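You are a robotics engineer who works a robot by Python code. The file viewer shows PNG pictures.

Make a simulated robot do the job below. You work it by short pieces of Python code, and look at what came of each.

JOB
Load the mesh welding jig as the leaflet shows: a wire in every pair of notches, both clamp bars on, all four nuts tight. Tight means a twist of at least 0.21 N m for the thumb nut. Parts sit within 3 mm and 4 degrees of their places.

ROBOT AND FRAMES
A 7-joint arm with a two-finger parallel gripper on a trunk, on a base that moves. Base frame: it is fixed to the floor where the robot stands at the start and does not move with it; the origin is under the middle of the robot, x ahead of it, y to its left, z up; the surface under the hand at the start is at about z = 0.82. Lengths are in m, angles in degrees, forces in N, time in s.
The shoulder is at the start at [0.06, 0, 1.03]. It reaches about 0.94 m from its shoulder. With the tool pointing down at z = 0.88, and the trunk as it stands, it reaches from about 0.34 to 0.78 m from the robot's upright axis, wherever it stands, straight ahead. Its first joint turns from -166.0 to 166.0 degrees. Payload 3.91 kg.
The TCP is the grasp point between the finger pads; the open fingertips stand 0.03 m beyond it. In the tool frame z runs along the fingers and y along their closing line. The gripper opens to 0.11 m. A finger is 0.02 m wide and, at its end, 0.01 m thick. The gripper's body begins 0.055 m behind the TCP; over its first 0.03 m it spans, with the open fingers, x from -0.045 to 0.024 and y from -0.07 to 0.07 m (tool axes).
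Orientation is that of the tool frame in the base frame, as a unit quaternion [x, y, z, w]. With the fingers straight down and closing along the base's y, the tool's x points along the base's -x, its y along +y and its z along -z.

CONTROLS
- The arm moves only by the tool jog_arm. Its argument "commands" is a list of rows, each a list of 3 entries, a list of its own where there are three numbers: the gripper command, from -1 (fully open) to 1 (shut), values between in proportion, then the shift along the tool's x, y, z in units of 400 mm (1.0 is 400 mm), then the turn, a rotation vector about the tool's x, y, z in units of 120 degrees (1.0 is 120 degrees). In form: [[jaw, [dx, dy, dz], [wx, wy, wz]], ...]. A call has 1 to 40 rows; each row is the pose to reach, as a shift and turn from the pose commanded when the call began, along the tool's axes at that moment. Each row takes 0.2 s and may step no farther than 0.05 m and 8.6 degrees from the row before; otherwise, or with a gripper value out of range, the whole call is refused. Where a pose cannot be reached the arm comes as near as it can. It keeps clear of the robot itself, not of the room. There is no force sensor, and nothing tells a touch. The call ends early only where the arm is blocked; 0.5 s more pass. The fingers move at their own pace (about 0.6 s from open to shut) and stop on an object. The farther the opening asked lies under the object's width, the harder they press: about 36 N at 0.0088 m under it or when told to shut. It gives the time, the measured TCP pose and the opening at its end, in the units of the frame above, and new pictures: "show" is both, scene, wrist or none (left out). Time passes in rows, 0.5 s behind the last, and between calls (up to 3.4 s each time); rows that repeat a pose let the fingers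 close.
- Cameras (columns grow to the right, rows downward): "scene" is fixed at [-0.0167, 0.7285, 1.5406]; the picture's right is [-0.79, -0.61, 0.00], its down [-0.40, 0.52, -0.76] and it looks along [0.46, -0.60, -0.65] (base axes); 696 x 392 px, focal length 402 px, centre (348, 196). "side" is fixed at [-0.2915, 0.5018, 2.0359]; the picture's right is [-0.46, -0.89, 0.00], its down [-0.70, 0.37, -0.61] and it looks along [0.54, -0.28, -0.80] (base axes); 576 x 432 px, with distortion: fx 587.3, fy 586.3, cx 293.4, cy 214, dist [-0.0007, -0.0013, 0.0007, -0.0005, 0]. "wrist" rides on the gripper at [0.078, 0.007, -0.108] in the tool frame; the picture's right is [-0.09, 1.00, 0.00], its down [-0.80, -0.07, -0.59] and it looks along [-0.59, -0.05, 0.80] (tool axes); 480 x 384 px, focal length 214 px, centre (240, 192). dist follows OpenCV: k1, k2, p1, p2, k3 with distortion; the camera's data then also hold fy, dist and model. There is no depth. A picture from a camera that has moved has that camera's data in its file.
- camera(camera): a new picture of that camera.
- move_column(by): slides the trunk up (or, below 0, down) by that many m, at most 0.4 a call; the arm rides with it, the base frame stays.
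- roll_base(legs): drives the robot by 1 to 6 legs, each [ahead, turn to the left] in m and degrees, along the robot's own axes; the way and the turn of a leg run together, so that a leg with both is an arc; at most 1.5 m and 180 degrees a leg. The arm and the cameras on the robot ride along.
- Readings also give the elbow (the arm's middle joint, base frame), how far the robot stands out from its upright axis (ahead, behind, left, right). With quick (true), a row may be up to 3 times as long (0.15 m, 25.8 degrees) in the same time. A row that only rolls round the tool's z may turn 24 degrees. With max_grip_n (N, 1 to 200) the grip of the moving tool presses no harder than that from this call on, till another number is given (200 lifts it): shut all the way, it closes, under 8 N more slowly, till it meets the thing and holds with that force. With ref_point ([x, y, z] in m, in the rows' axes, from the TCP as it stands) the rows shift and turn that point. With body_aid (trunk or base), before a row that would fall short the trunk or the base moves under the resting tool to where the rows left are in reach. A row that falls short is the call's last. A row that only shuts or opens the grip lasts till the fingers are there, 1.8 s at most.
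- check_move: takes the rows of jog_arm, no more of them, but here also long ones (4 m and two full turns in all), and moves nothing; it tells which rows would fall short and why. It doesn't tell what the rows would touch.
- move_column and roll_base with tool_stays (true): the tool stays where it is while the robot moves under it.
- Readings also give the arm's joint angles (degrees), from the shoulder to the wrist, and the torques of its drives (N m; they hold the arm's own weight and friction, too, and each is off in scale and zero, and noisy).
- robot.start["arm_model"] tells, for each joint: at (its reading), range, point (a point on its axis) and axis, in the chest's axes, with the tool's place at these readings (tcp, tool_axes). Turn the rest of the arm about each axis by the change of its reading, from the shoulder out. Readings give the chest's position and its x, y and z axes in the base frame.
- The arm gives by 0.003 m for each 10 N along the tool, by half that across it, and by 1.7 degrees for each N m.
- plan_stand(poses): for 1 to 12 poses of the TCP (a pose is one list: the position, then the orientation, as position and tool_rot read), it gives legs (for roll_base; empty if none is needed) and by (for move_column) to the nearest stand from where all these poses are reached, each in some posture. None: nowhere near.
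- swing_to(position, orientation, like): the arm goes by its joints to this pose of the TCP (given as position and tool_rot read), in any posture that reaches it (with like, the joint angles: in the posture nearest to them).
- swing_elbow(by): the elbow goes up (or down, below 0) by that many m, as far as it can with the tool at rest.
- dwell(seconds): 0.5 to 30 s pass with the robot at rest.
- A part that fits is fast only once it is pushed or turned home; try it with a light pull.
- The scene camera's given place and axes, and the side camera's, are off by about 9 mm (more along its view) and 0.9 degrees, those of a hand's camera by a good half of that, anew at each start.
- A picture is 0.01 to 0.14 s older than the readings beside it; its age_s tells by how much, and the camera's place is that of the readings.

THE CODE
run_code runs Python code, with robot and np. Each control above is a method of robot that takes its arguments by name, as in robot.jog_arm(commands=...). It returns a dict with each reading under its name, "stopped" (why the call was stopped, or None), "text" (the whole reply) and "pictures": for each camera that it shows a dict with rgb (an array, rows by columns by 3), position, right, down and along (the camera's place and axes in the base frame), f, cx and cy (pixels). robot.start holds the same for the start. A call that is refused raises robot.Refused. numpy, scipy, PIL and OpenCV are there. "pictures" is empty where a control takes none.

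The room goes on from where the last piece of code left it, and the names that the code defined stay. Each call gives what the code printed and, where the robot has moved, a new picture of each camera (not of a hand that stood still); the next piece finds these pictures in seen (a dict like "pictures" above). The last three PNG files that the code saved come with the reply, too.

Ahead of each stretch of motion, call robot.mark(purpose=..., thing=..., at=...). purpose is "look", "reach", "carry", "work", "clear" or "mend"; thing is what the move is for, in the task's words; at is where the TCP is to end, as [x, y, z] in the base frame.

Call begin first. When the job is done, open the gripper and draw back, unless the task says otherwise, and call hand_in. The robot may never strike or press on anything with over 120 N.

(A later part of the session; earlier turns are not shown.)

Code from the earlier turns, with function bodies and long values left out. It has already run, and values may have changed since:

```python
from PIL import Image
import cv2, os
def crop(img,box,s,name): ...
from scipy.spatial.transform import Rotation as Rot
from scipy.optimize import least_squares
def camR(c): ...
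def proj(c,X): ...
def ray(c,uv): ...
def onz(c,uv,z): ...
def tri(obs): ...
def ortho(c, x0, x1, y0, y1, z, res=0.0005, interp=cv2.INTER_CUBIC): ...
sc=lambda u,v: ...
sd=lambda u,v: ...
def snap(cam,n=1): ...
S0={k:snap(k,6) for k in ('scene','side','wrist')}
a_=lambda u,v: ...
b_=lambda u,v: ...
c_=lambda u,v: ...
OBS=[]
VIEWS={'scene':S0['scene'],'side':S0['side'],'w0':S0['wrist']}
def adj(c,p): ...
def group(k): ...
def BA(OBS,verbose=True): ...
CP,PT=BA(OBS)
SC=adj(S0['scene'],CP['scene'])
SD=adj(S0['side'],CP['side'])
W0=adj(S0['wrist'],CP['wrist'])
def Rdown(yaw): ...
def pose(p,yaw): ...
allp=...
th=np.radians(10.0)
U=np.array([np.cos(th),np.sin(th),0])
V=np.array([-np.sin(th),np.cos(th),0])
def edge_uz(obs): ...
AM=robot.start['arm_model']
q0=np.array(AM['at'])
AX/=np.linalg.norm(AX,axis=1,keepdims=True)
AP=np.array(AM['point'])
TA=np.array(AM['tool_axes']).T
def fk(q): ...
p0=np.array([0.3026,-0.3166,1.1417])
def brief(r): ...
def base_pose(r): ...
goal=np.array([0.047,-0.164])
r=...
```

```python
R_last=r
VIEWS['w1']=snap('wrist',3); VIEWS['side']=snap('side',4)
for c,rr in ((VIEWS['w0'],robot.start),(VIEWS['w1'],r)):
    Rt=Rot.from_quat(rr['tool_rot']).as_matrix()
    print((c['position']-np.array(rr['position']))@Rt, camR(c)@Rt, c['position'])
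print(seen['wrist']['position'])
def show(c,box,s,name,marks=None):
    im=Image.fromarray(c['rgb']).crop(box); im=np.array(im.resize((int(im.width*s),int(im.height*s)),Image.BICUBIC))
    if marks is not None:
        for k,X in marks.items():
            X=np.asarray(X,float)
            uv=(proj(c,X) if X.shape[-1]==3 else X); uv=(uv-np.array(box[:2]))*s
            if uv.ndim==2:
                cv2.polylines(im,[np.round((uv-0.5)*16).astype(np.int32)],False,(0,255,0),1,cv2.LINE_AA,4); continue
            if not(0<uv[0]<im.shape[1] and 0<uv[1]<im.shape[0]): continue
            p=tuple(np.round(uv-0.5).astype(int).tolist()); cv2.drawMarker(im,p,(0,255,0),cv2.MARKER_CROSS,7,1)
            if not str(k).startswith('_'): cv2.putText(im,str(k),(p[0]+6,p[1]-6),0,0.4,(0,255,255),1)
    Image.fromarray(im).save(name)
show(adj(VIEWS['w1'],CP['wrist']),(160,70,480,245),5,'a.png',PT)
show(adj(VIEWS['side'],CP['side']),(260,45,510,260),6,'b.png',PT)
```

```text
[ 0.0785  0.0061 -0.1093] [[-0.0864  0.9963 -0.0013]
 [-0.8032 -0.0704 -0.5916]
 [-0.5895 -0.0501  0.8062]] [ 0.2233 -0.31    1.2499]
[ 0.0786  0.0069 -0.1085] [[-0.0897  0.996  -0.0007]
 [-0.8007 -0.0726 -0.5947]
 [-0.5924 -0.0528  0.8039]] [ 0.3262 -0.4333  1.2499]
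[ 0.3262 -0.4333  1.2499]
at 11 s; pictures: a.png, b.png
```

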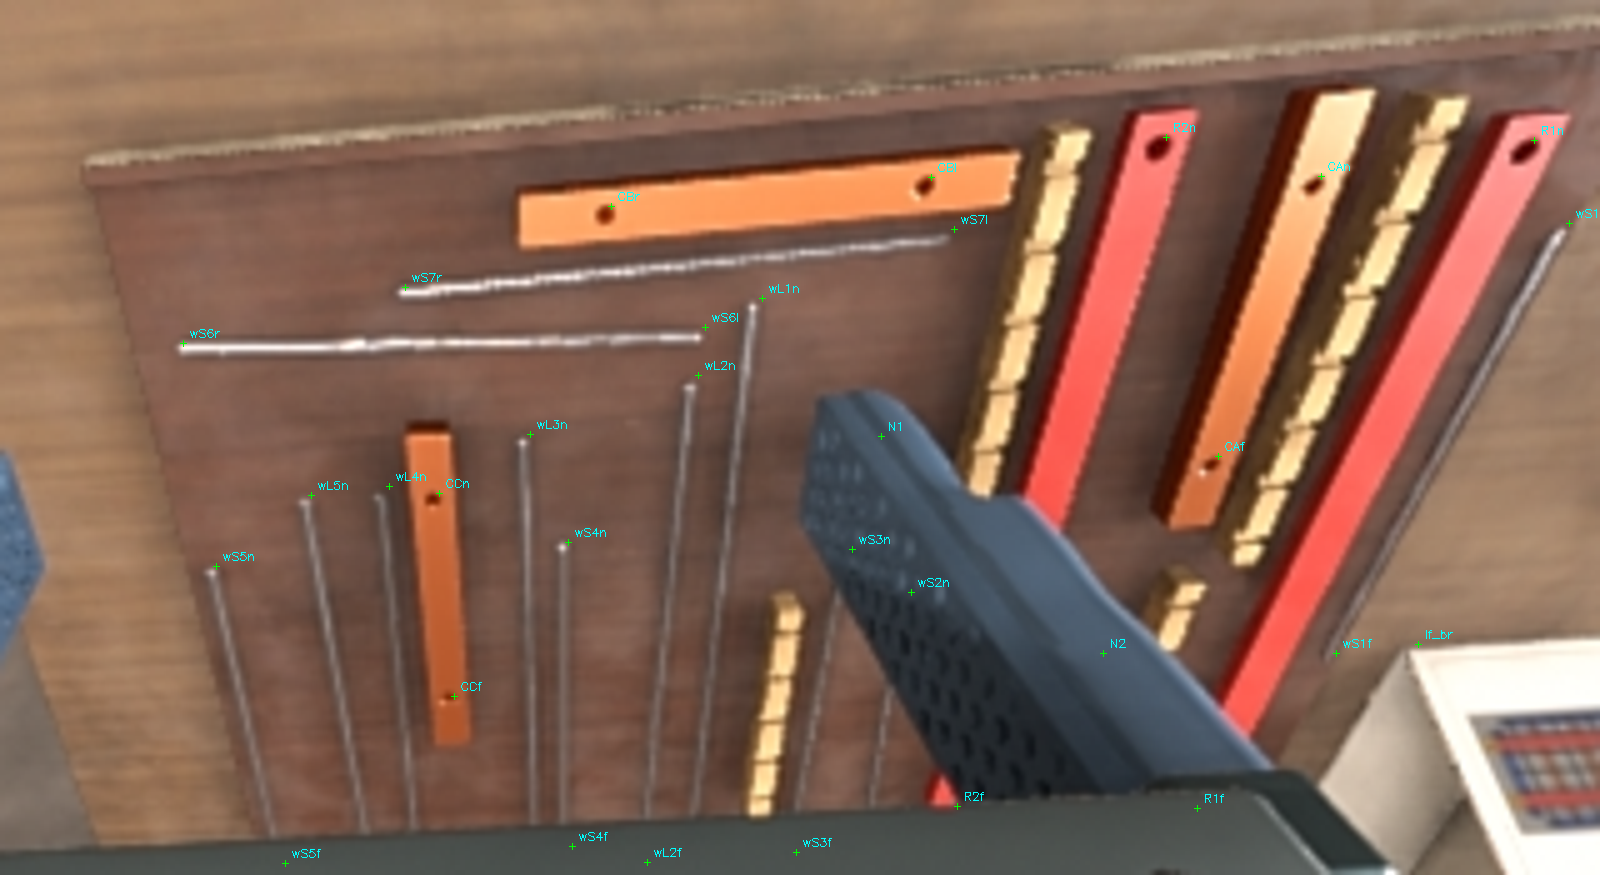

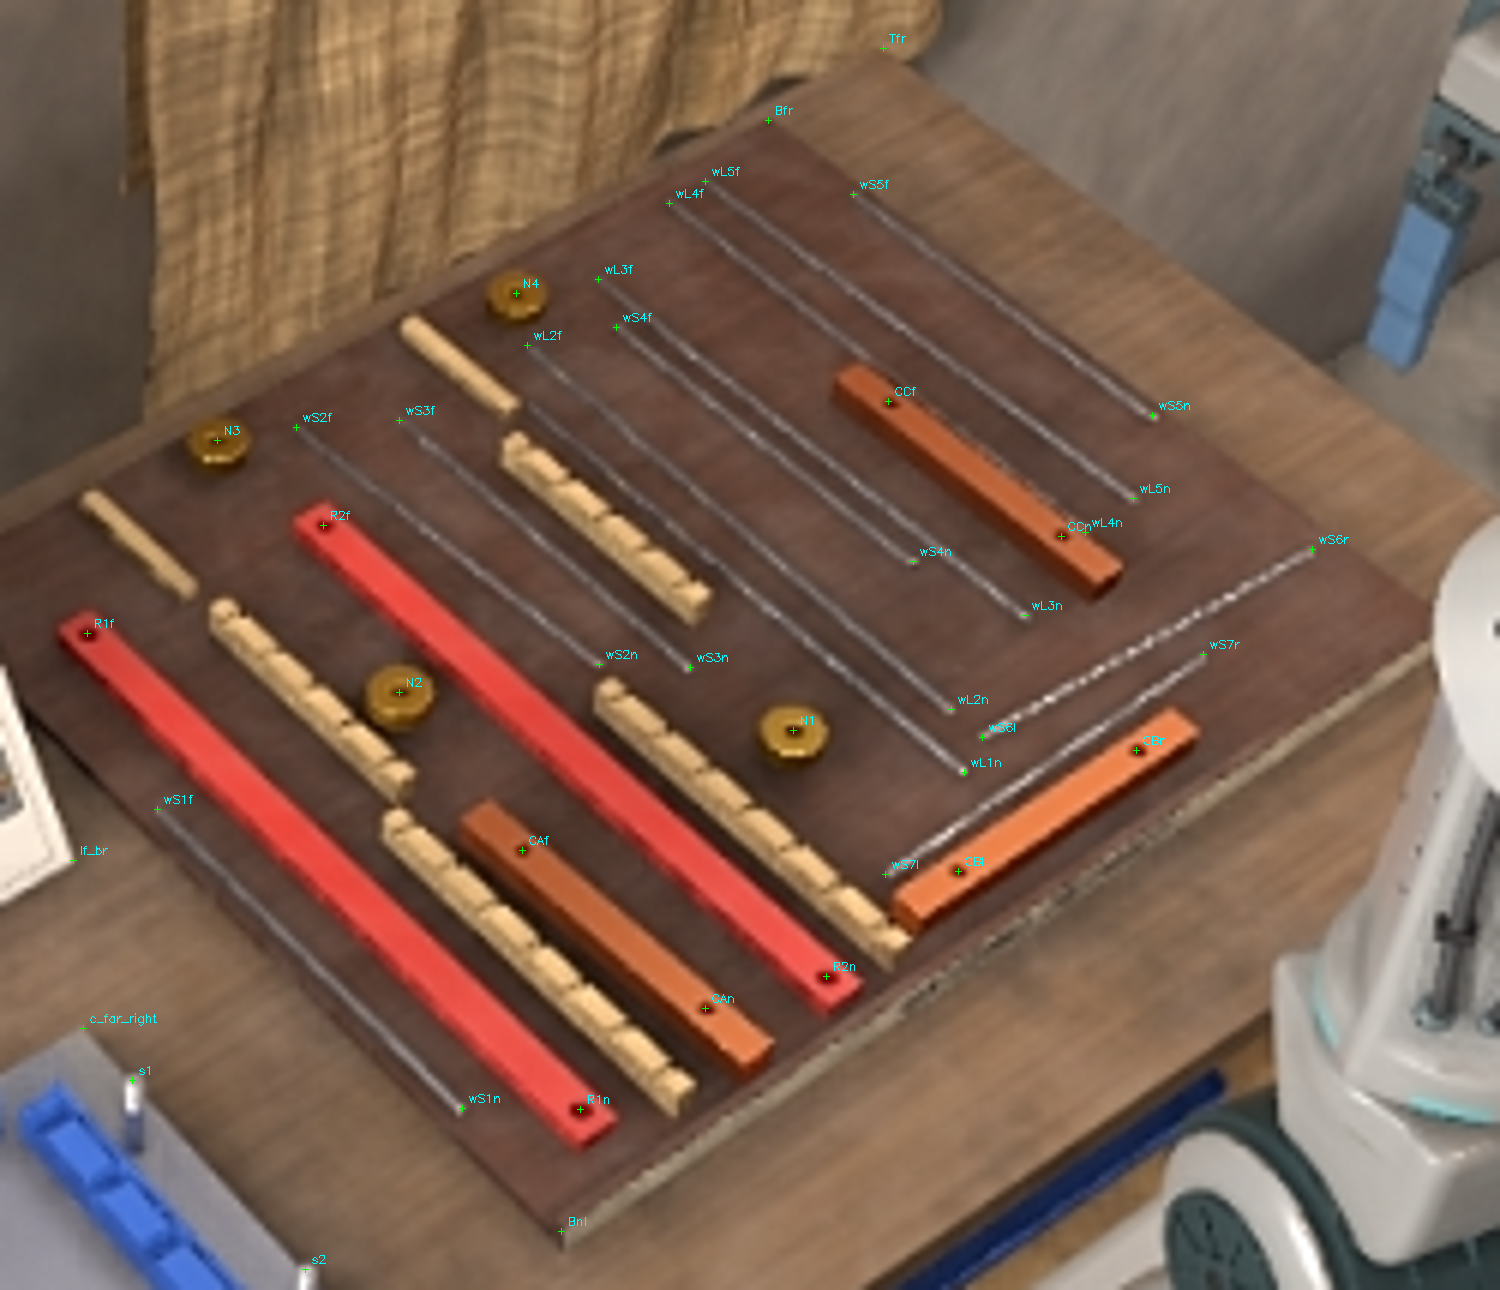

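```python
w_=lambda u,v:np.array([160+u/5,70+v/5])
for k,uv in {'CBr':(605,214),'CBl':(924,185),'CCn':(433,498),'CCf':(447,698),'R2n':(1157,148),'R1n':(1524,151),'CAn':(1313,185),'CAf':(1209,466)}.items(): OBS.append(('w1',k,w_(*uv),0.3))
for k,uv in {'wS7r':(400,293),'wS7l':(948,239),'wS6r':(180,349),'wS6l':(701,337),'wL1n':(753,305),'wL2n':(690,384),'wL3n':(523,440),'wS4n':(562,545),'wL4n':(380,495),'wL5n':(305,500),'wS5n':(211,570),'wS1n':(1562,231),'wS1f':(1328,660),'lf_br':(1408,651)}.items(): OBS.append(('w1',k,w_(*uv),0.6))
for k,uv in {'R2n':(826,976),'CBl':(958,871),'wS6r':(1312,550),'wS7r':(1203,657)}.items(): OBS.append(('side',k,b_(*uv),0.3 if k[0]!='w' else .6))
OBS.append(('w1','Tnr',np.array([111.3,41.5]),0.7))
def odo(c,o):
    Rz=Rot.from_rotvec([0,0,o[2]]).as_matrix(); d=dict(c)
    d['position']=Rz@c['position']+np.array([o[0],o[1],0])
    for k in('right','down','along'): d[k]=Rz@c[k]
    return d
def BA(OBS,verbose=True,pn=(0.0004,0.001)):
    names=sorted({o[1] for o in OBS}); gs=sorted({group(k) for k in names})
    wv=sorted({o[0] for o in OBS if o[0][0]=='w'})
    X0={}
    for k in names:
        ob=[(VIEWS[o[0]],o[2]) for o in OBS if o[1]==k]
        X0[k]=PT[k] if k in PT else (tri(ob)[0] if len(ob)>1 else onz(ob[0][0],ob[0][1],0.84))
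    z0=[np.median([X0[k][2] for k in names if group(k)==g]) for g in gs]
    n0=21+6*len(wv)
    x0=np.concatenate([np.zeros(n0),z0,np.concatenate([X0[k][:2] for k in names])])
    gi=np.array([gs.index(group(k)) for k in names])
    byv={}
    for o in OBS: byv.setdefault(o[0],[]).append(o)
    byv={v:(np.array([names.index(o[1]) for o in l]),np.array([o[2] for o in l]),np.array([o[3] for o in l])) for v,l in byv.items()}
    def unpack(x):
        X=np.c_[x[n0+len(gs):].reshape(-1,2),x[n0:n0+len(gs)][gi]]
        cp={'scene':x[:6],'side':x[6:12],'wrist':x[12:18],'odo':x[18:21]}
        for i,v in enumerate(wv): cp[v]=x[21+6*i:27+6*i]
        return cp,X
    def cam(v,cp):
        if v[0]!='w': return adj(VIEWS[v],cp[v])
        c=adj(VIEWS[v],cp['wrist']+cp[v])
        return odo(c,cp['odo']) if v=='w0' else c
    def res(x):
        cp,X=unpack(x); r=[]
        for v,(i,uv,s) in byv.items():
            r.append(((proj(cam(v,cp),X[i])-uv)/s[:,None]).ravel())
        for v,f in (('scene',1),('side',1),('wrist',0.55)):
            r.append(cp[v]/(f*np.array([.005,.005,.008,.009,.009,.009])))
        r.append(cp['odo']/0.003)
        for v in wv: r.append(cp[v]/np.repeat(pn,3))
        r.append([(x[n0+gs.index('table')]-0.82)/0.004])
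        for f in EXTRA: r.append(f(cp,dict(zip(names,X))))
        return np.concatenate(r)
    s=least_squares(res,x0,loss='soft_l1',x_scale=0.001)
    cp,X=unpack(s.x)
    if verbose:
        print('rms',np.sqrt(np.mean(s.fun**2)))
        for k,v in cp.items(): print(k,(v*1000).round(1))
        print({g:float(z) for g,z in zip(gs,np.round(s.x[n0:n0+len(gs)],4))})
        cov=np.linalg.inv(s.jac.T@s.jac); print('sd wrist',(np.sqrt(np.diag(cov))[12:18]*1000).round(1))
    global CAMS; CAMS={v:cam(v,cp) for v in byv}
    return cp,dict(zip(names,X))
EXTRA=[]
CP,PT=BA(OBS)
for k in ('CCn','CCf','p1','p4','p2','p5','p3','p6'): print(k,PT[k])

# ---- motion helpers
from scipy.spatial.transform import Slerp
CMD={'p':np.array([0.4048,-0.426,1.1416]),'R':Rdown(10.27),'j':-1.0}
LOG=[]
def jaw(w): return float(np.clip(1-2*w/0.11,-1,1))
def rows_of(ps,Rs,js):
    Ri=CMD['R'].inv()
    return [[float(j),(Ri.apply(p-CMD['p'])/0.4).tolist(),(np.degrees((Ri*R).as_rotvec())/120).tolist()] for p,R,j in zip(ps,Rs,js)]
def send(ps,Rs,js,show='none',**kw):
    global R_last
    for i in range(0,len(ps),40):
        rows=rows_of(ps[i:i+40],Rs[i:i+40],js[i:i+40])
        r=robot.jog_arm(commands=rows,**kw); R_last=r
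        k=min(i+40,len(ps))-1
        CMD.update(p=np.array(ps[k]),R=Rs[k],j=js[k])
        LOG.append((CMD['p'].copy(),CMD['R'],{a:b for a,b in r.items() if a!='pictures'}))
        if r['stopped'] or 'short' in r['text']:
            print('STOPPED',r['text']); raise RuntimeError('stopped')
    return r
def rep(r=None):
    r=r or R_last
    e=(np.array(r['position'])-CMD['p'])*1000; a=np.degrees((Rot.from_quat(r['tool_rot'])*CMD['R'].inv()).as_rotvec())
    print('t',r['t'],'cmd',CMD['p'],'err mm',e.round(1),'deg',a.round(2),'w',r['grip_width'],'q',r['joint angles'],'tau',r['joint torques'],'chest z',r['chest position'][2])
def plan(vias,vmax=0.045,wmax=8.0,v0=0.018,v1=0.008,acc=0.014,blend=0.04,j=None,jspan=(0.1,0.7),rspan=None):
    """vias: list of (p,R or None). Corners rounded; rotation spread between the vias that name one."""
    Pv=[CMD['p']]+[np.array(v[0],float) for v in vias]
    dense=[Pv[0]]; idx=[0]
    for i in range(1,len(Pv)):
        if i<len(Pv)-1:
            a,b,c=Pv[i-1],Pv[i],Pv[i+1]; la,lc=np.linalg.norm(b-a),np.linalg.norm(c-b)
            bl=vias[i-1][2] if len(vias[i-1])>2 else blend
            A=b+(a-b)/max(la,1e-9)*min(bl,la*0.5); C=b+(c-b)/max(lc,1e-9)*min(bl,lc*0.5)
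            s=dense[-1]; dense+=[s+(A-s)*t for t in np.linspace(0,1,60)[1:]]
            ts=np.linspace(0,1,21)[1:]; idx.append(len(dense)+9)
            dense+=[(1-t)**2*A+2*t*(1-t)*b+t*t*C for t in ts]
        else:
            s=dense[-1]; dense+=[s+(Pv[i]-s)*t for t in np.linspace(0,1,60)[1:]]; idx.append(len(dense)-1)
    dense=np.array(dense); ds=np.linalg.norm(np.diff(dense,axis=0),axis=1)+1e-7; S=np.r_[0,np.cumsum(ds)]
    ks=[0.0]+[S[idx[i+1]] for i,v in enumerate(vias) if v[1] is not None]; kr=[CMD['R']]+[v[1] for v in vias if v[1] is not None]
    if ks[-1]<S[-1]: ks.append(S[-1]); kr.append(kr[-1])
    sl=Slerp(ks,Rot.concatenate(kr)); Rd=sl(np.clip(S,0,ks[-1]))
    da=np.degrees((Rd[:-1].inv()*Rd[1:]).magnitude())
    de=np.maximum(ds,da/wmax*vmax); E=np.r_[0,np.cumsum(de)]
    v=np.minimum(vmax,np.minimum(np.sqrt(v0**2+2*acc*E),np.sqrt(v1**2+2*acc*(E[-1]-E))))
    T=np.r_[0,np.cumsum(de/(0.5*(v[1:]+v[:-1])))]; n=max(1,int(np.ceil(T[-1])))
    ss=np.interp(np.linspace(0,T[-1],n+1)[1:],T,S)
    ps=[np.array([np.interp(s,S,dense[:,k]) for k in range(3)]) for s in ss]
    Rs=[sl(min(s,ks[-1])) for s in ss]
    if j is None: js=[CMD['j']]*n
    else: js=[CMD['j'] if (i+1)/n<jspan[0] else j for i in range(n)]
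    return ps,Rs,js
def go(vias,send_kw={},**kw):
    ps,Rs,js=plan(vias,**kw); r=send(ps,Rs,js,**send_kw); rep(r); return r
def grip(j,n=1,**kw):
    r=send([CMD['p']]*n,[CMD['R']]*n,[j]*n,**kw); rep(r); return r
def check(ps,Rs,js):
    return robot.check_move(commands=rows_of(ps[:40],Rs[:40],js[:40]))['text']
def yawof(a,b): d=np.array(b)-np.array(a); return float(np.degrees(np.arctan2(d[1],d[0])))
cC=(PT['CCn']+PT['CCf'])/2; yC=yawof(PT['CCn'],PT['CCf']); print(cC,yC)
pl=plan([(cC+[0,0,0.16],Rdown(yC)),(cC+[0,0,0.075],Rdown(yC))],j=jaw(0.036),blend=0.08); print(len(pl[0]),np.array(pl[0]),check(*pl))
```

```text
rms 0.5453637847548547
scene [-7.7  2.   5.5 -7.8 17.3  2.2]
side [ 2.5  2.2 -4.1 -7.  -1.2 -4.3]
wrist [-0.2 -0.   0.2 -0.3 -1.4 -9.3]
odo [ 2.6 -0.9 -2.2]
w0 [-0.   0.1 -0.  -0.  -0.1  0.2]
w1 [ 0.  -0.1  0.   0.   0.1 -0.4]
{'board': 0.8396, 'cop': 0.8498, 'lfb': 0.8311, 'lft': 1.0899, 'nut': 0.8502, 'pin': 0.846, 'plate': 0.8373, 'red': 0.8444, 'shelf': 1.2032, 'stud': 0.8865, 'table': 0.8221, 'wire': 0.838}
sd wrist [2.7 2.6 3.5 3.5 3.4 4. ]
CCn [ 0.56   -0.3988  0.8498]
CCf [ 0.673  -0.3786  0.8498]
p1 [0.4386 0.2346 0.846 ]
p4 [0.3263 0.2166 0.846 ]
p2 [0.4254 0.3098 0.846 ]
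p5 [0.3138 0.2911 0.846 ]
p3 [0.4128 0.3845 0.846 ]
p6 [0.3011 0.3659 0.846 ]
[ 0.6165 -0.3887  0.8498] 10.174899727970232
9 [[ 0.4256 -0.4223  1.1286]
 [ 0.4581 -0.4166  1.1084]
 [ 0.4956 -0.41    1.0851]
 [ 0.5332 -0.4034  1.0617]
 [ 0.5702 -0.3969  1.0374]
 [ 0.602  -0.3913  1.0066]
 [ 0.6165 -0.3887  0.9684]
 [ 0.6165 -0.3887  0.9396]
 [ 0.6165 -0.3887  0.9248]] every row is in reach
at 11 s; pictures: scene, wrist, side
```

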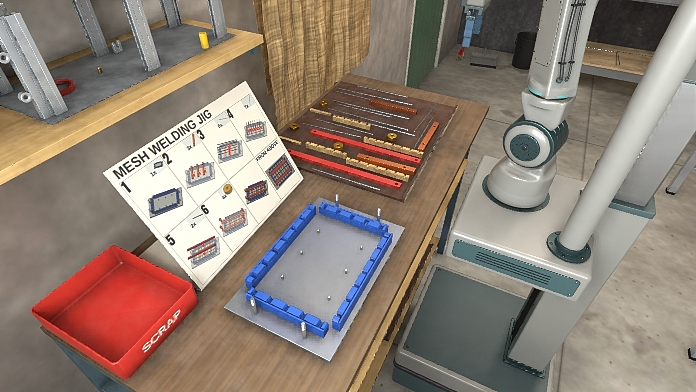

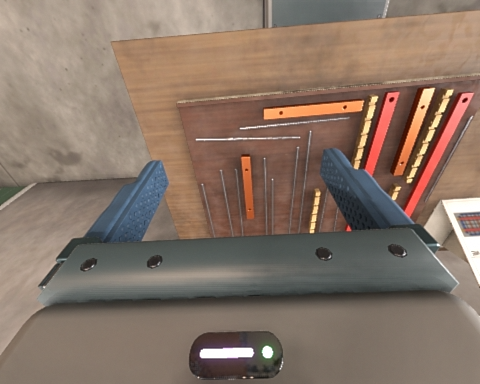

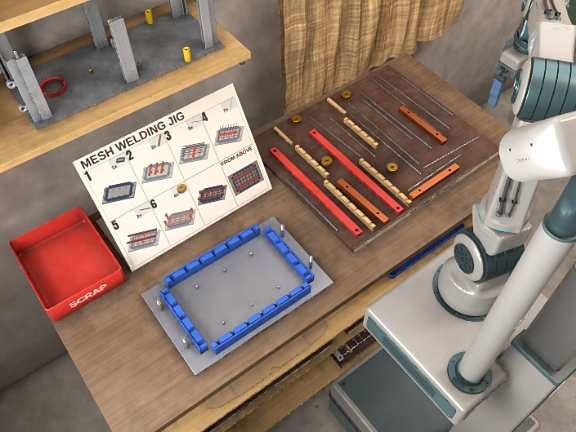

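```python
robot.mark(purpose='reach',thing='copper bar 1',at=(cC+[0,0,0.022]).tolist())
r=send(*pl); rep(r)
def wsnap(name,n=2):
    c=snap('wrist',n); c['cmd']=(CMD['p'].copy(),CMD['R']); c['rd']={a:b for a,b in R_last.items() if a!='pictures'}; VIEWS[name]=c
    Rt=CMD['R'].as_matrix()
    if 'RC0' not in globals(): globals()['RC0']=camR(c)@Rt
    print(name,'cam in cmd tool',((c['position']-CMD['p'])@Rt*1000).round(1),np.degrees(Rot.from_matrix((camR(c)@Rt).T@RC0).as_rotvec()).round(2))
    return adj(c,CP['wrist'])
c=wsnap('w2')
show(c,(100,0,400,250),4,'a.png',PT)
```

```text
t 13.6 cmd [ 0.6165 -0.3887  0.9248] err mm [-0.1  1.2 -0.9] deg [0.   0.   0.04] w 0.036 q [15.9, 39.2, -27.5, 91.4, 21.0, 54.6, -50.3] tau [0.79, -19.87, -3.02, -5.75, -0.12, -0.14, -0.15] chest z 1.0311
w2 cam in cmd tool [  78.9    7.8 -108.2] [0. 0. 0.]
at 14 s; pictures: scene, wrist, side, a.png
```

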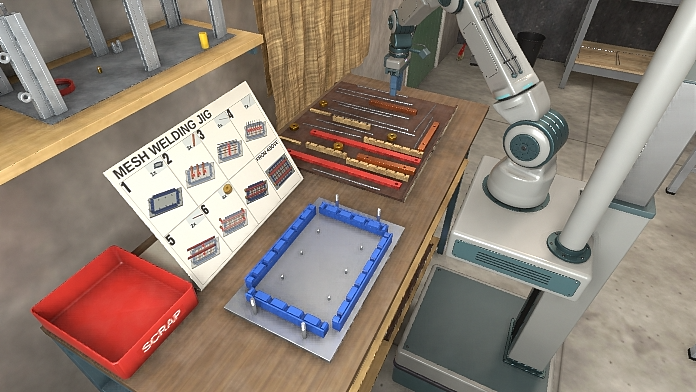

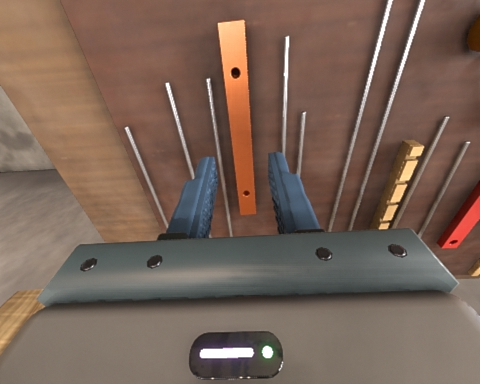

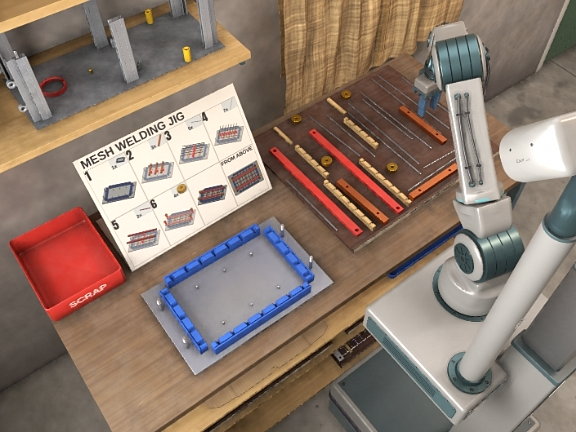

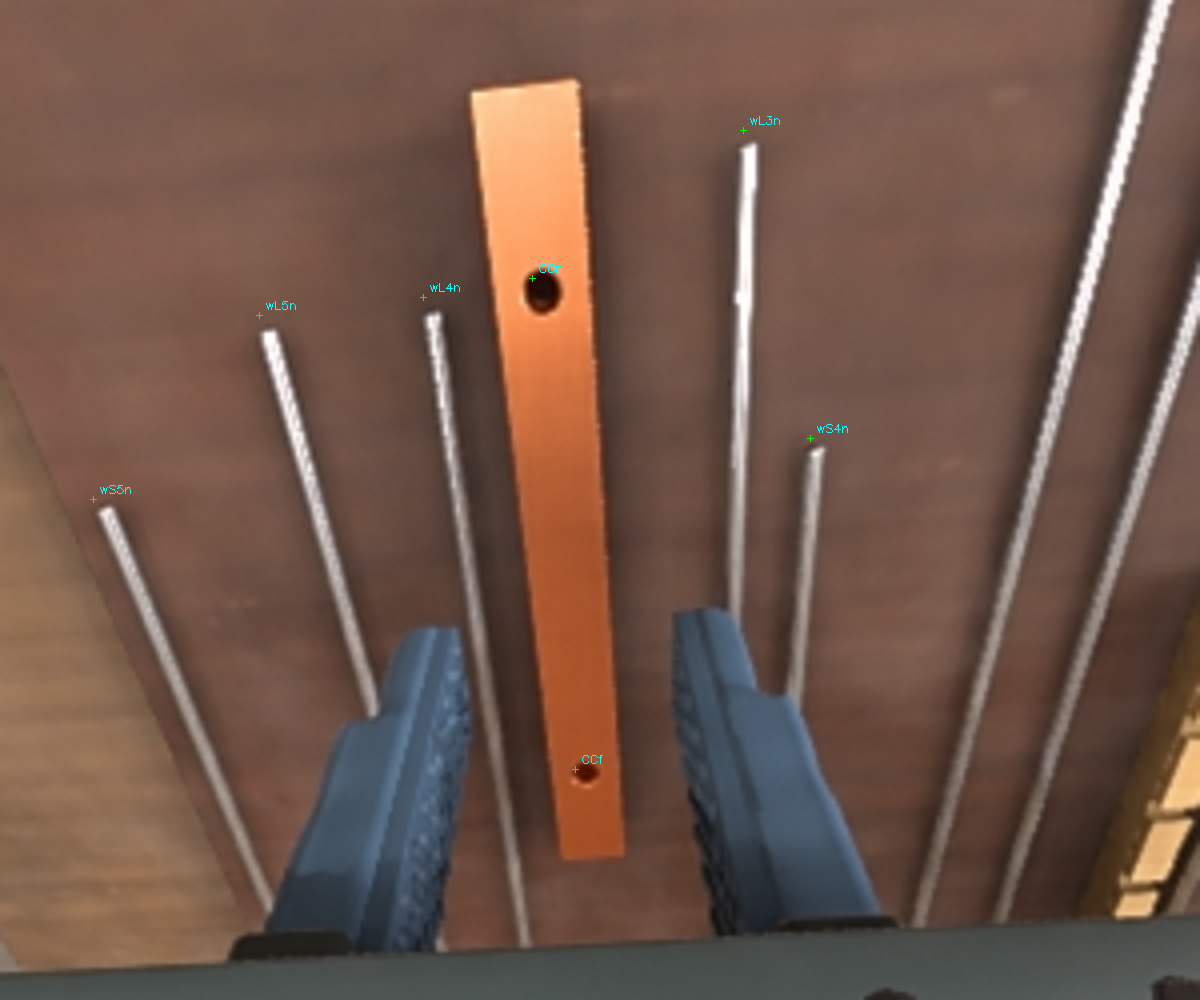

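```python
def tile(items,name,s=10,half=20,cols=4):
    ims=[]
    for c,uv,mk in items:
        x0,y0=int(round(uv[0]))-half,int(round(uv[1]))-half
        im=np.array(Image.fromarray(c['rgb']).crop((x0,y0,x0+2*half,y0+2*half)).resize((2*half*s,2*half*s),Image.BICUBIC))
        for g in range(-(-x0//5)*5,x0+2*half,5):
            cv2.line(im,((g-x0)*s,0),((g-x0)*s,6),(255,255,0),1)
            if g%10==0: cv2.putText(im,str(g),((g-x0)*s+2,16),0,0.35,(255,255,0),1)
        for g in range(-(-y0//5)*5,y0+2*half,5):
            cv2.line(im,(0,(g-y0)*s),(6,(g-y0)*s),(255,255,0),1)
            if g%10==0: cv2.putText(im,str(g),(8,(g-y0)*s+4),0,0.35,(255,255,0),1)
        for m in (mk or []):
            m=(np.asarray(m,float)-[x0,y0])*s-0.5
            if m.ndim==2: cv2.polylines(im,[np.round(m*16).astype(np.int32)],False,(0,255,0),1,cv2.LINE_AA,4)
            else: cv2.drawMarker(im,tuple(np.round(m).astype(int).tolist()),(0,255,0),cv2.MARKER_CROSS,9,1)
        ims.append(im)
    while len(ims)%cols: ims.append(np.zeros_like(ims[0]))
    Image.fromarray(np.vstack([np.hstack(ims[i:i+cols]) for i in range(0,len(ims),cols)])).save(name)
HE={'p':np.array([0.0787,0.0066,-0.1088]),'R':RC0}
def toolcam(p6=None):
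    c={'position':HE['p'],'right':HE['R'][0],'down':HE['R'][1],'along':HE['R'][2],'f':214.4,'cx':240.,'cy':192.}
    return adj(c,CP['wrist'] if p6 is None else p6)
def fing(w,sg): return proj(toolcam(),np.array([[0.01,sg*(w/2+0.01),0.03],[0.01,sg*w/2,0.03],[-0.01,sg*w/2,0.03],[-0.01,sg*w/2,0.0]]))
tile([(VIEWS['w1'],(160,172),[fing(.11,-1)]),(VIEWS['w1'],(328,162),[fing(.11,1)]),(VIEWS['w2'],(210,168),[fing(.036,-1)]),(VIEWS['w2'],(274,166),[fing(.036,1)])],'a.png',s=14,half=22,cols=2)
```

```text
at 14 s; pictures: a.png
```

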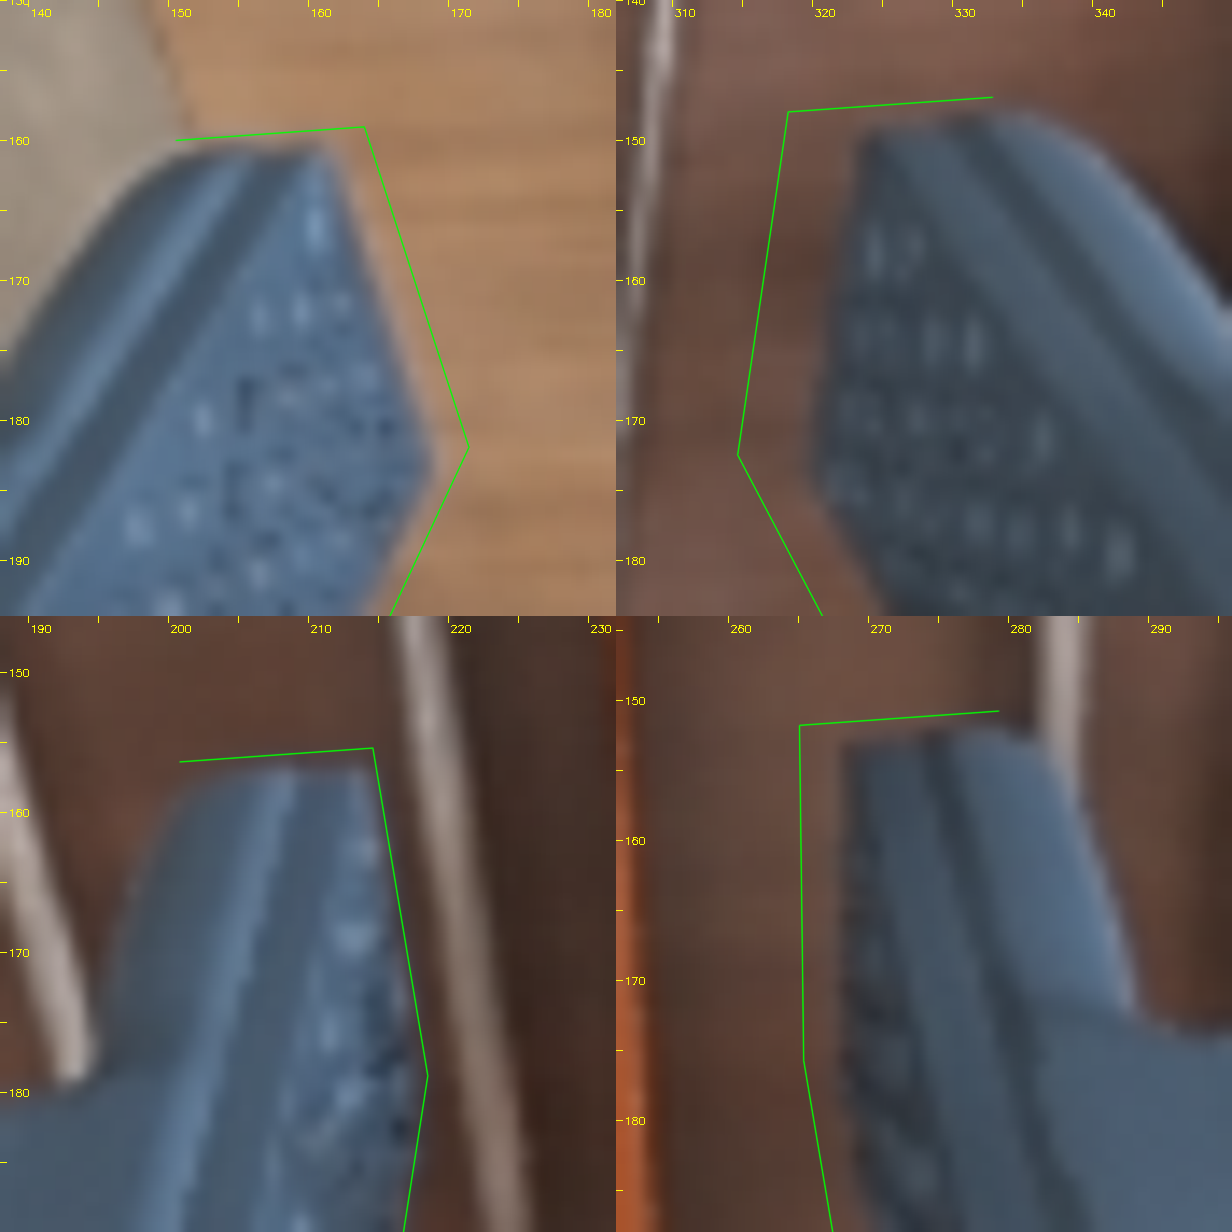

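```python
FO=[(.11,-1,.01,(161.2,160.5),.3),(.11,-1,-.01,(169.0,183.5),.4),(.11,1,.01,(323.5,149.4),.3),(.11,1,-.01,(319.6,173.8),.4),(.036,-1,.01,(214.0,156.7),.3),(.036,1,.01,(268.0,153.2),.3),(.036,-1,-.01,(217.7,180),.8),(.036,1,-.01,(267.9,177.5),.8)]
def f_fing(cp,X):
    c=toolcam(cp['wrist'])
    return np.concatenate([(proj(c,np.array([x,sg*(w/2+0.0003),0.03]))-uv)/s for w,sg,x,uv,s in FO])
EXTRA=[f_fing]
v_=lambda u,v:np.array([100+u/4,v/4])
for k,uv,s in [('CCn',(543,291),.25),('CCf',(585,773),.3),('wL3n',(750,144),.5),('wS4n',(817,447),.5),('wL4n',(433,313),.5),('wL5n',(268,330),.5),('wS5n',(106,508),.5)]: OBS.append(('w2',k,v_(*uv),s))
OBS.append(('w2','R2f',np.array([453.5,241.8]),.5))
CP,PT=BA(OBS); print(f_fing(CP,PT).round(1))
for k in ('CCn','CCf','wL4n','wL4f','p1','p4','p2','p5','p3','p6'): print(k,PT[k])
c=CAMS['w2']; zc=PT['CCn'][2]
cn=onz(c,np.array([v_(472,93),v_(578,79),v_(624,855),v_(561,859)]),zc); print(cn,np.linalg.norm(cn-np.roll(cn,1,0),axis=1))
show(c,(100,0,480,260),4,'a.png',PT)
```

```text
rms 0.5759094383097406
scene [-8.4  7.3  3.3 -9.2 14.8 -1.8]
side [ 3.4  2.3 -6.5 -9.8 -4.2 -8.5]
wrist [ -1.3  -2.5   6.8  -3.3   1.6 -12. ]
odo [ 1.9 -0.2 -1.4]
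w0 [-0.   0.1 -0.   0.  -0.1  0.2]
w1 [ 0.2  0.   0.1 -0.2  0.5 -0.5]
w2 [-0.2 -0.1 -0.1  0.1 -0.3  0.1]
{'board': 0.8318, 'cop': 0.842, 'lfb': 0.8234, 'lft': 1.0831, 'nut': 0.8424, 'pin': 0.8382, 'plate': 0.8295, 'red': 0.8366, 'shelf': 1.197, 'stud': 0.8789, 'table': 0.8173, 'wire': 0.8301}
sd wrist [0.4 0.4 0.3 2.4 2.1 2.2]
[-0.1 -0.7  0.3  1.3  0.1 -0.6 -0.9  2.1  0.5 -0.1 -0.4 -0.6  0.6  1.2 -0.1  0.4]
CCn [ 0.5646 -0.3977  0.842 ]
CCf [ 0.6775 -0.3765  0.842 ]
wL4n [ 0.5724 -0.4198  0.8301]
wL4f [ 0.8631 -0.3664  0.8301]
p1 [0.4397 0.2382 0.8382]
p4 [0.3269 0.2195 0.8382]
p2 [0.4261 0.3139 0.8382]
p5 [0.314  0.2944 0.8382]
p3 [0.4132 0.389  0.8382]
p6 [0.3009 0.3696 0.8382]
[[ 0.5365 -0.4122  0.842 ]
 [ 0.5329 -0.3947  0.842 ]
 [ 0.7058 -0.3617  0.842 ]
 [ 0.7092 -0.3797  0.842 ]] [0.1758 0.018  0.176  0.0183]
at 14 s; pictures: a.png
```

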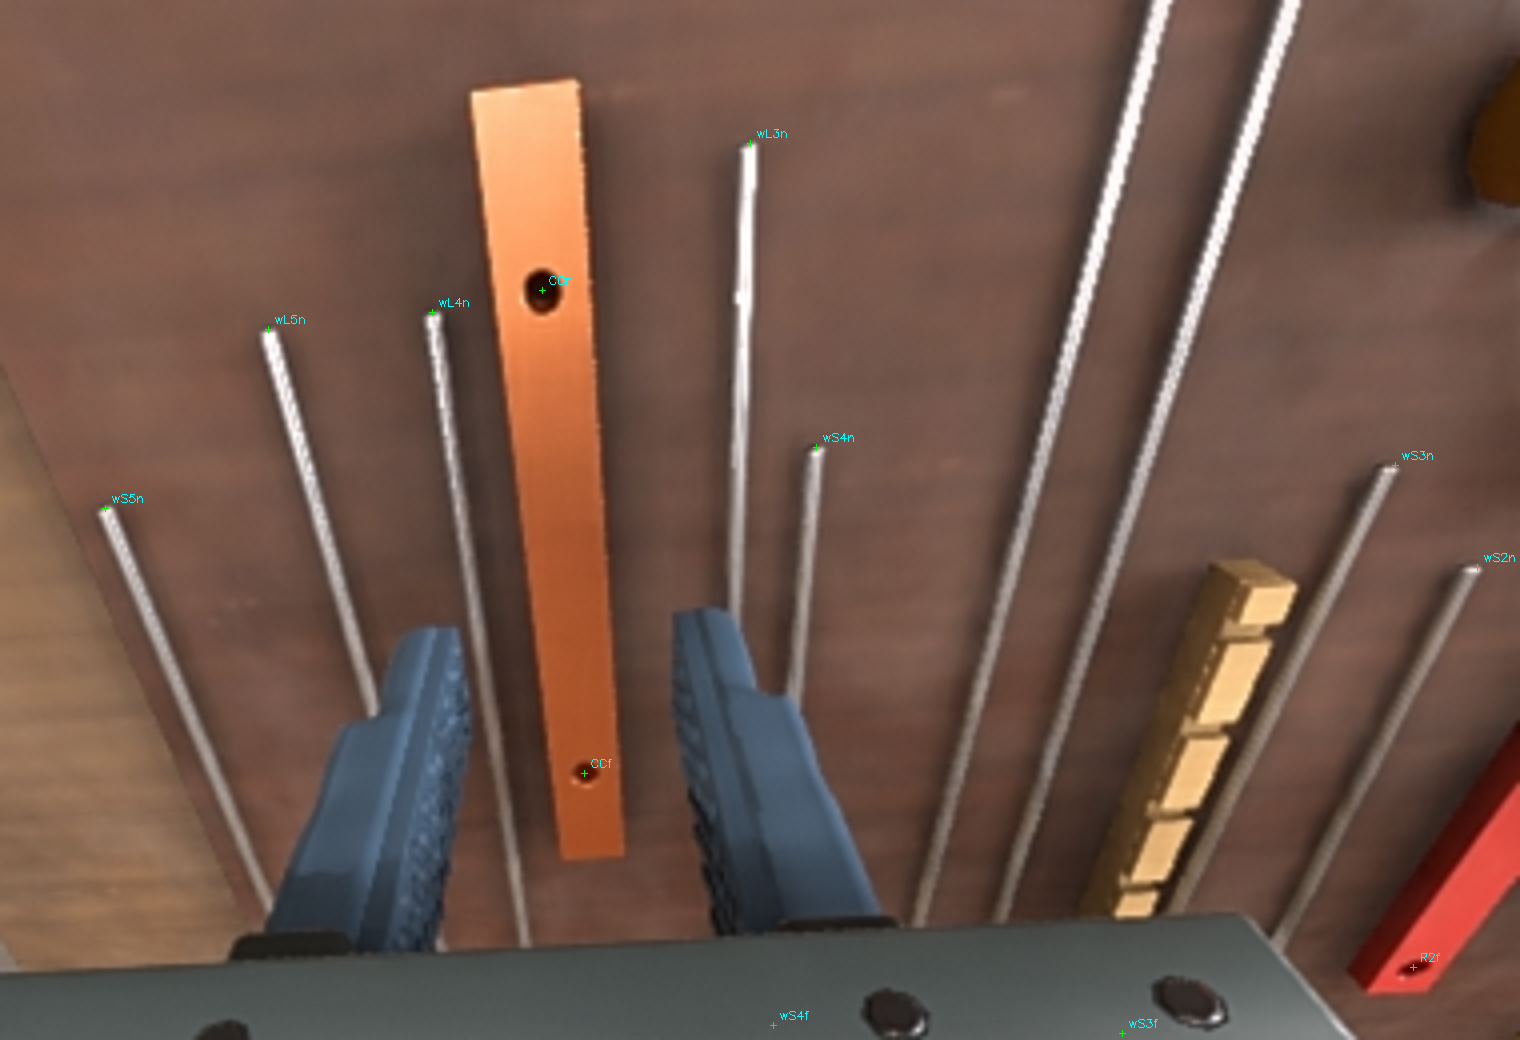

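```python
cC=(PT['CCn']+PT['CCf'])/2; yC=yawof((cn[0]+cn[1])/2,(cn[2]+cn[3])/2); print(cC,yC)
g=np.array([cC[0],cC[1]-0.0008,0.8655])
go([(g+[0,0,0.03],Rdown(yC)),(g,None)],blend=0.01)
grip(1.0)
c=wsnap('w3')
show(c,(100,0,400,250),4,'a.png',PT)
```

```text
[ 0.621  -0.3871  0.842 ] 10.745217840513726
t 14.6 cmd [ 0.621  -0.3879  0.8655] err mm [1.9 1.4 1.9] deg [ 0.12 -0.1  -0.08] w 0.036 q [17.6, 44.6, -24.7, 91.8, 23.0, 48.7, -51.8] tau [0.99, -21.27, -2.86, -5.75, -0.03, -0.13, -0.14] chest z 1.0311
t 15.4 cmd [ 0.621  -0.3879  0.8655] err mm [2.  1.8 2.4] deg [ 0.12 -0.1   0.04] w 0.0175 q [17.6, 44.5, -24.7, 91.8, 23.1, 48.7, -51.9] tau [0.62, -20.22, -3.5, -5.17, -0.16, -0.22, -0.03] chest z 1.0311
w3 cam in cmd tool [  76.5    8.3 -110.2] [ 0.   -0.07  0.02]
at 15 s; pictures: scene, wrist, side, a.png
```

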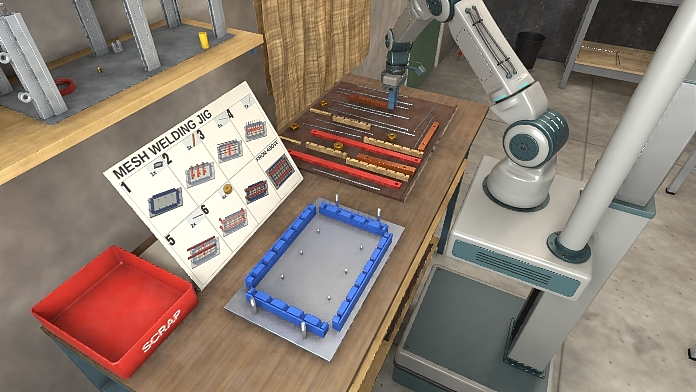

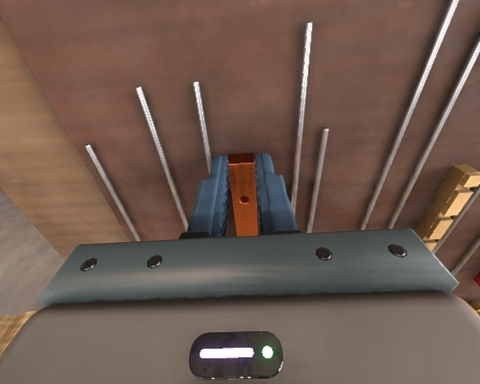

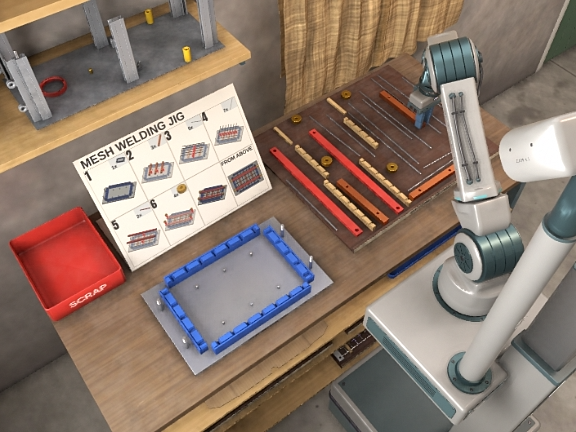

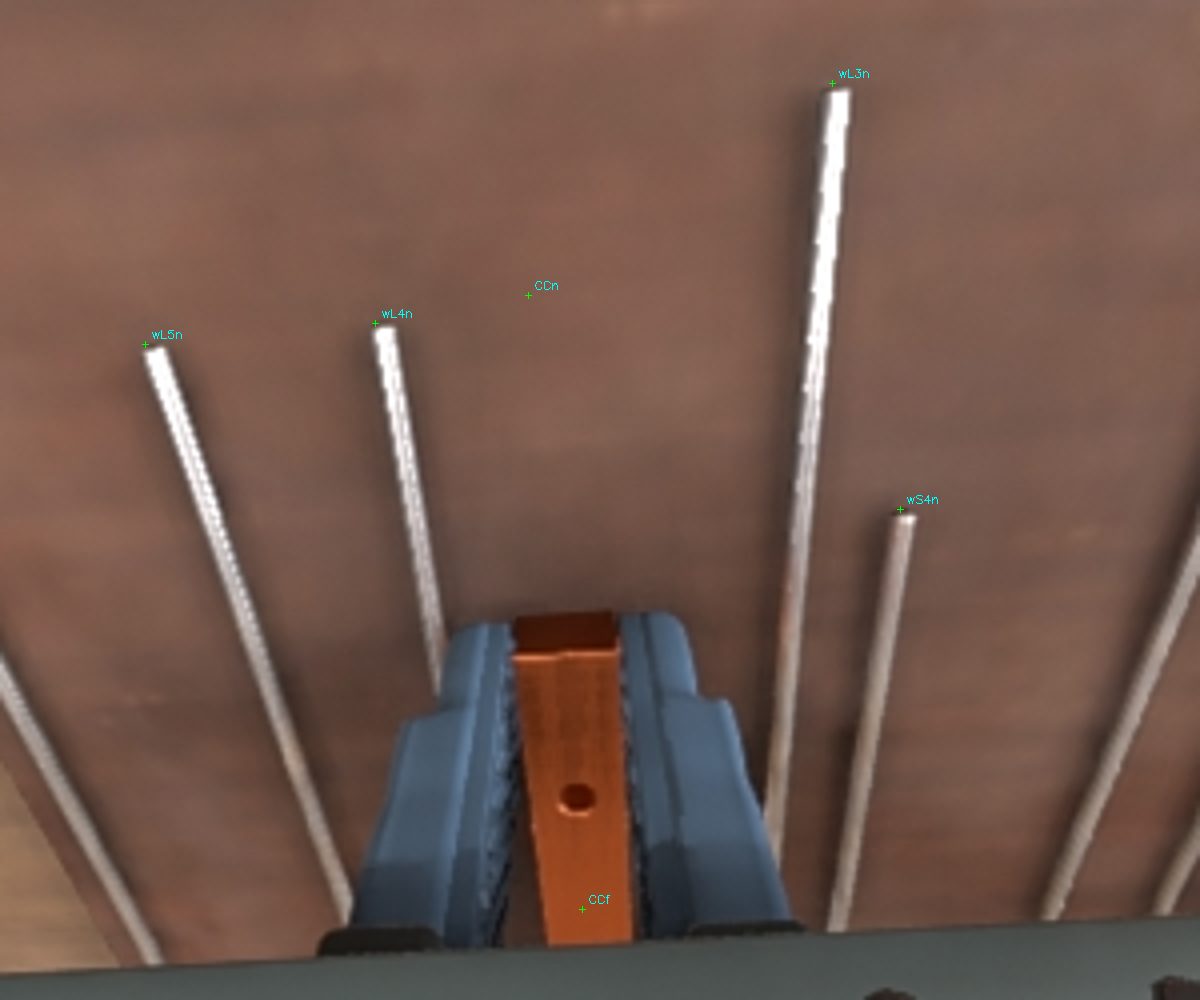

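```python
sd1=snap('side',3); sc1=snap('scene',3)
A=ortho(adj(sd1,CP['side']),0.3,0.95,-0.6,0.1,0.836,0.0007); B=ortho(CAMS['side'],0.3,0.95,-0.6,0.1,0.836,0.0007)
Image.fromarray(np.hstack([B,A])).save('a.png')
crop(sc1['rgb'],(300,30,470,150),7,'b.png')
for k,uv,s in [('wL3n',(838,90),.5),('wS4n',(905,514),.5),('wL4n',(385,326),.5),('wL5n',(155,349),.5)]: OBS.append(('w3',k,v_(*uv),s))
OBS.append(('w3','wS5n',np.array([88.8,145.8]),.7))
FO+= [(.0175,-1,.01,tuple(v_(512,622)),.5),(.0175,1,.01,tuple(v_(619,615)),.5)]
CP,PT=BA(OBS)
c=CAMS['w3']; zc=PT['CCn'][2]
print(onz(c,np.array([v_(577,799),v_(513,657),v_(617,652),v_(547,943),v_(633,940)]),zc))
for z in (0.824,0.826,0.828,0.83): print(z,onz(c,np.array([v_(515,618),v_(613,611)]),z))
```

```text
rms 0.5807648076483077
scene [-8.3  7.7  1.2 -9.5 14.3 -2.4]
side [  3.4   2.3  -9.  -10.3  -4.8  -9.2]
wrist [ -1.5  -2.5   6.8  -3.6   2.6 -12.3]
odo [ 1.7 -0.1 -1.3]
w0 [ 0.   0.1 -0.1  0.  -0.1  0.2]
w1 [ 0.2  0.   0.1 -0.2  0.6 -0.5]
w2 [ 0.1  0.   0.1 -0.1  0.   0.1]
w3 [-0.5 -0.1 -0.3  0.2 -0.4 -0.1]
{'board': 0.8315, 'cop': 0.8417, 'lfb': 0.8232, 'lft': 1.0831, 'nut': 0.8421, 'pin': 0.838, 'plate': 0.8292, 'red': 0.8364, 'shelf': 1.1972, 'stud': 0.8787, 'table': 0.8171, 'wire': 0.8297}
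sd wrist [0.3 0.3 0.3 2.1 2.1 2.3]
[[ 0.648  -0.3818  0.8417]
 [ 0.6186 -0.3963  0.8417]
 [ 0.6157 -0.379   0.8417]
 [ 0.6888 -0.3833  0.8417]
 [ 0.6857 -0.3648  0.8417]]
0.824 [[ 0.6204 -0.3966  0.824 ]
 [ 0.6169 -0.3786  0.824 ]]
0.826 [[ 0.6193 -0.3966  0.826 ]
 [ 0.6159 -0.3789  0.826 ]]
0.828 [[ 0.6183 -0.3966  0.828 ]
 [ 0.6149 -0.3791  0.828 ]]
0.83 [[ 0.6173 -0.3966  0.83  ]
 [ 0.614  -0.3794  0.83  ]]
at 15 s; pictures: a.png, b.png
```

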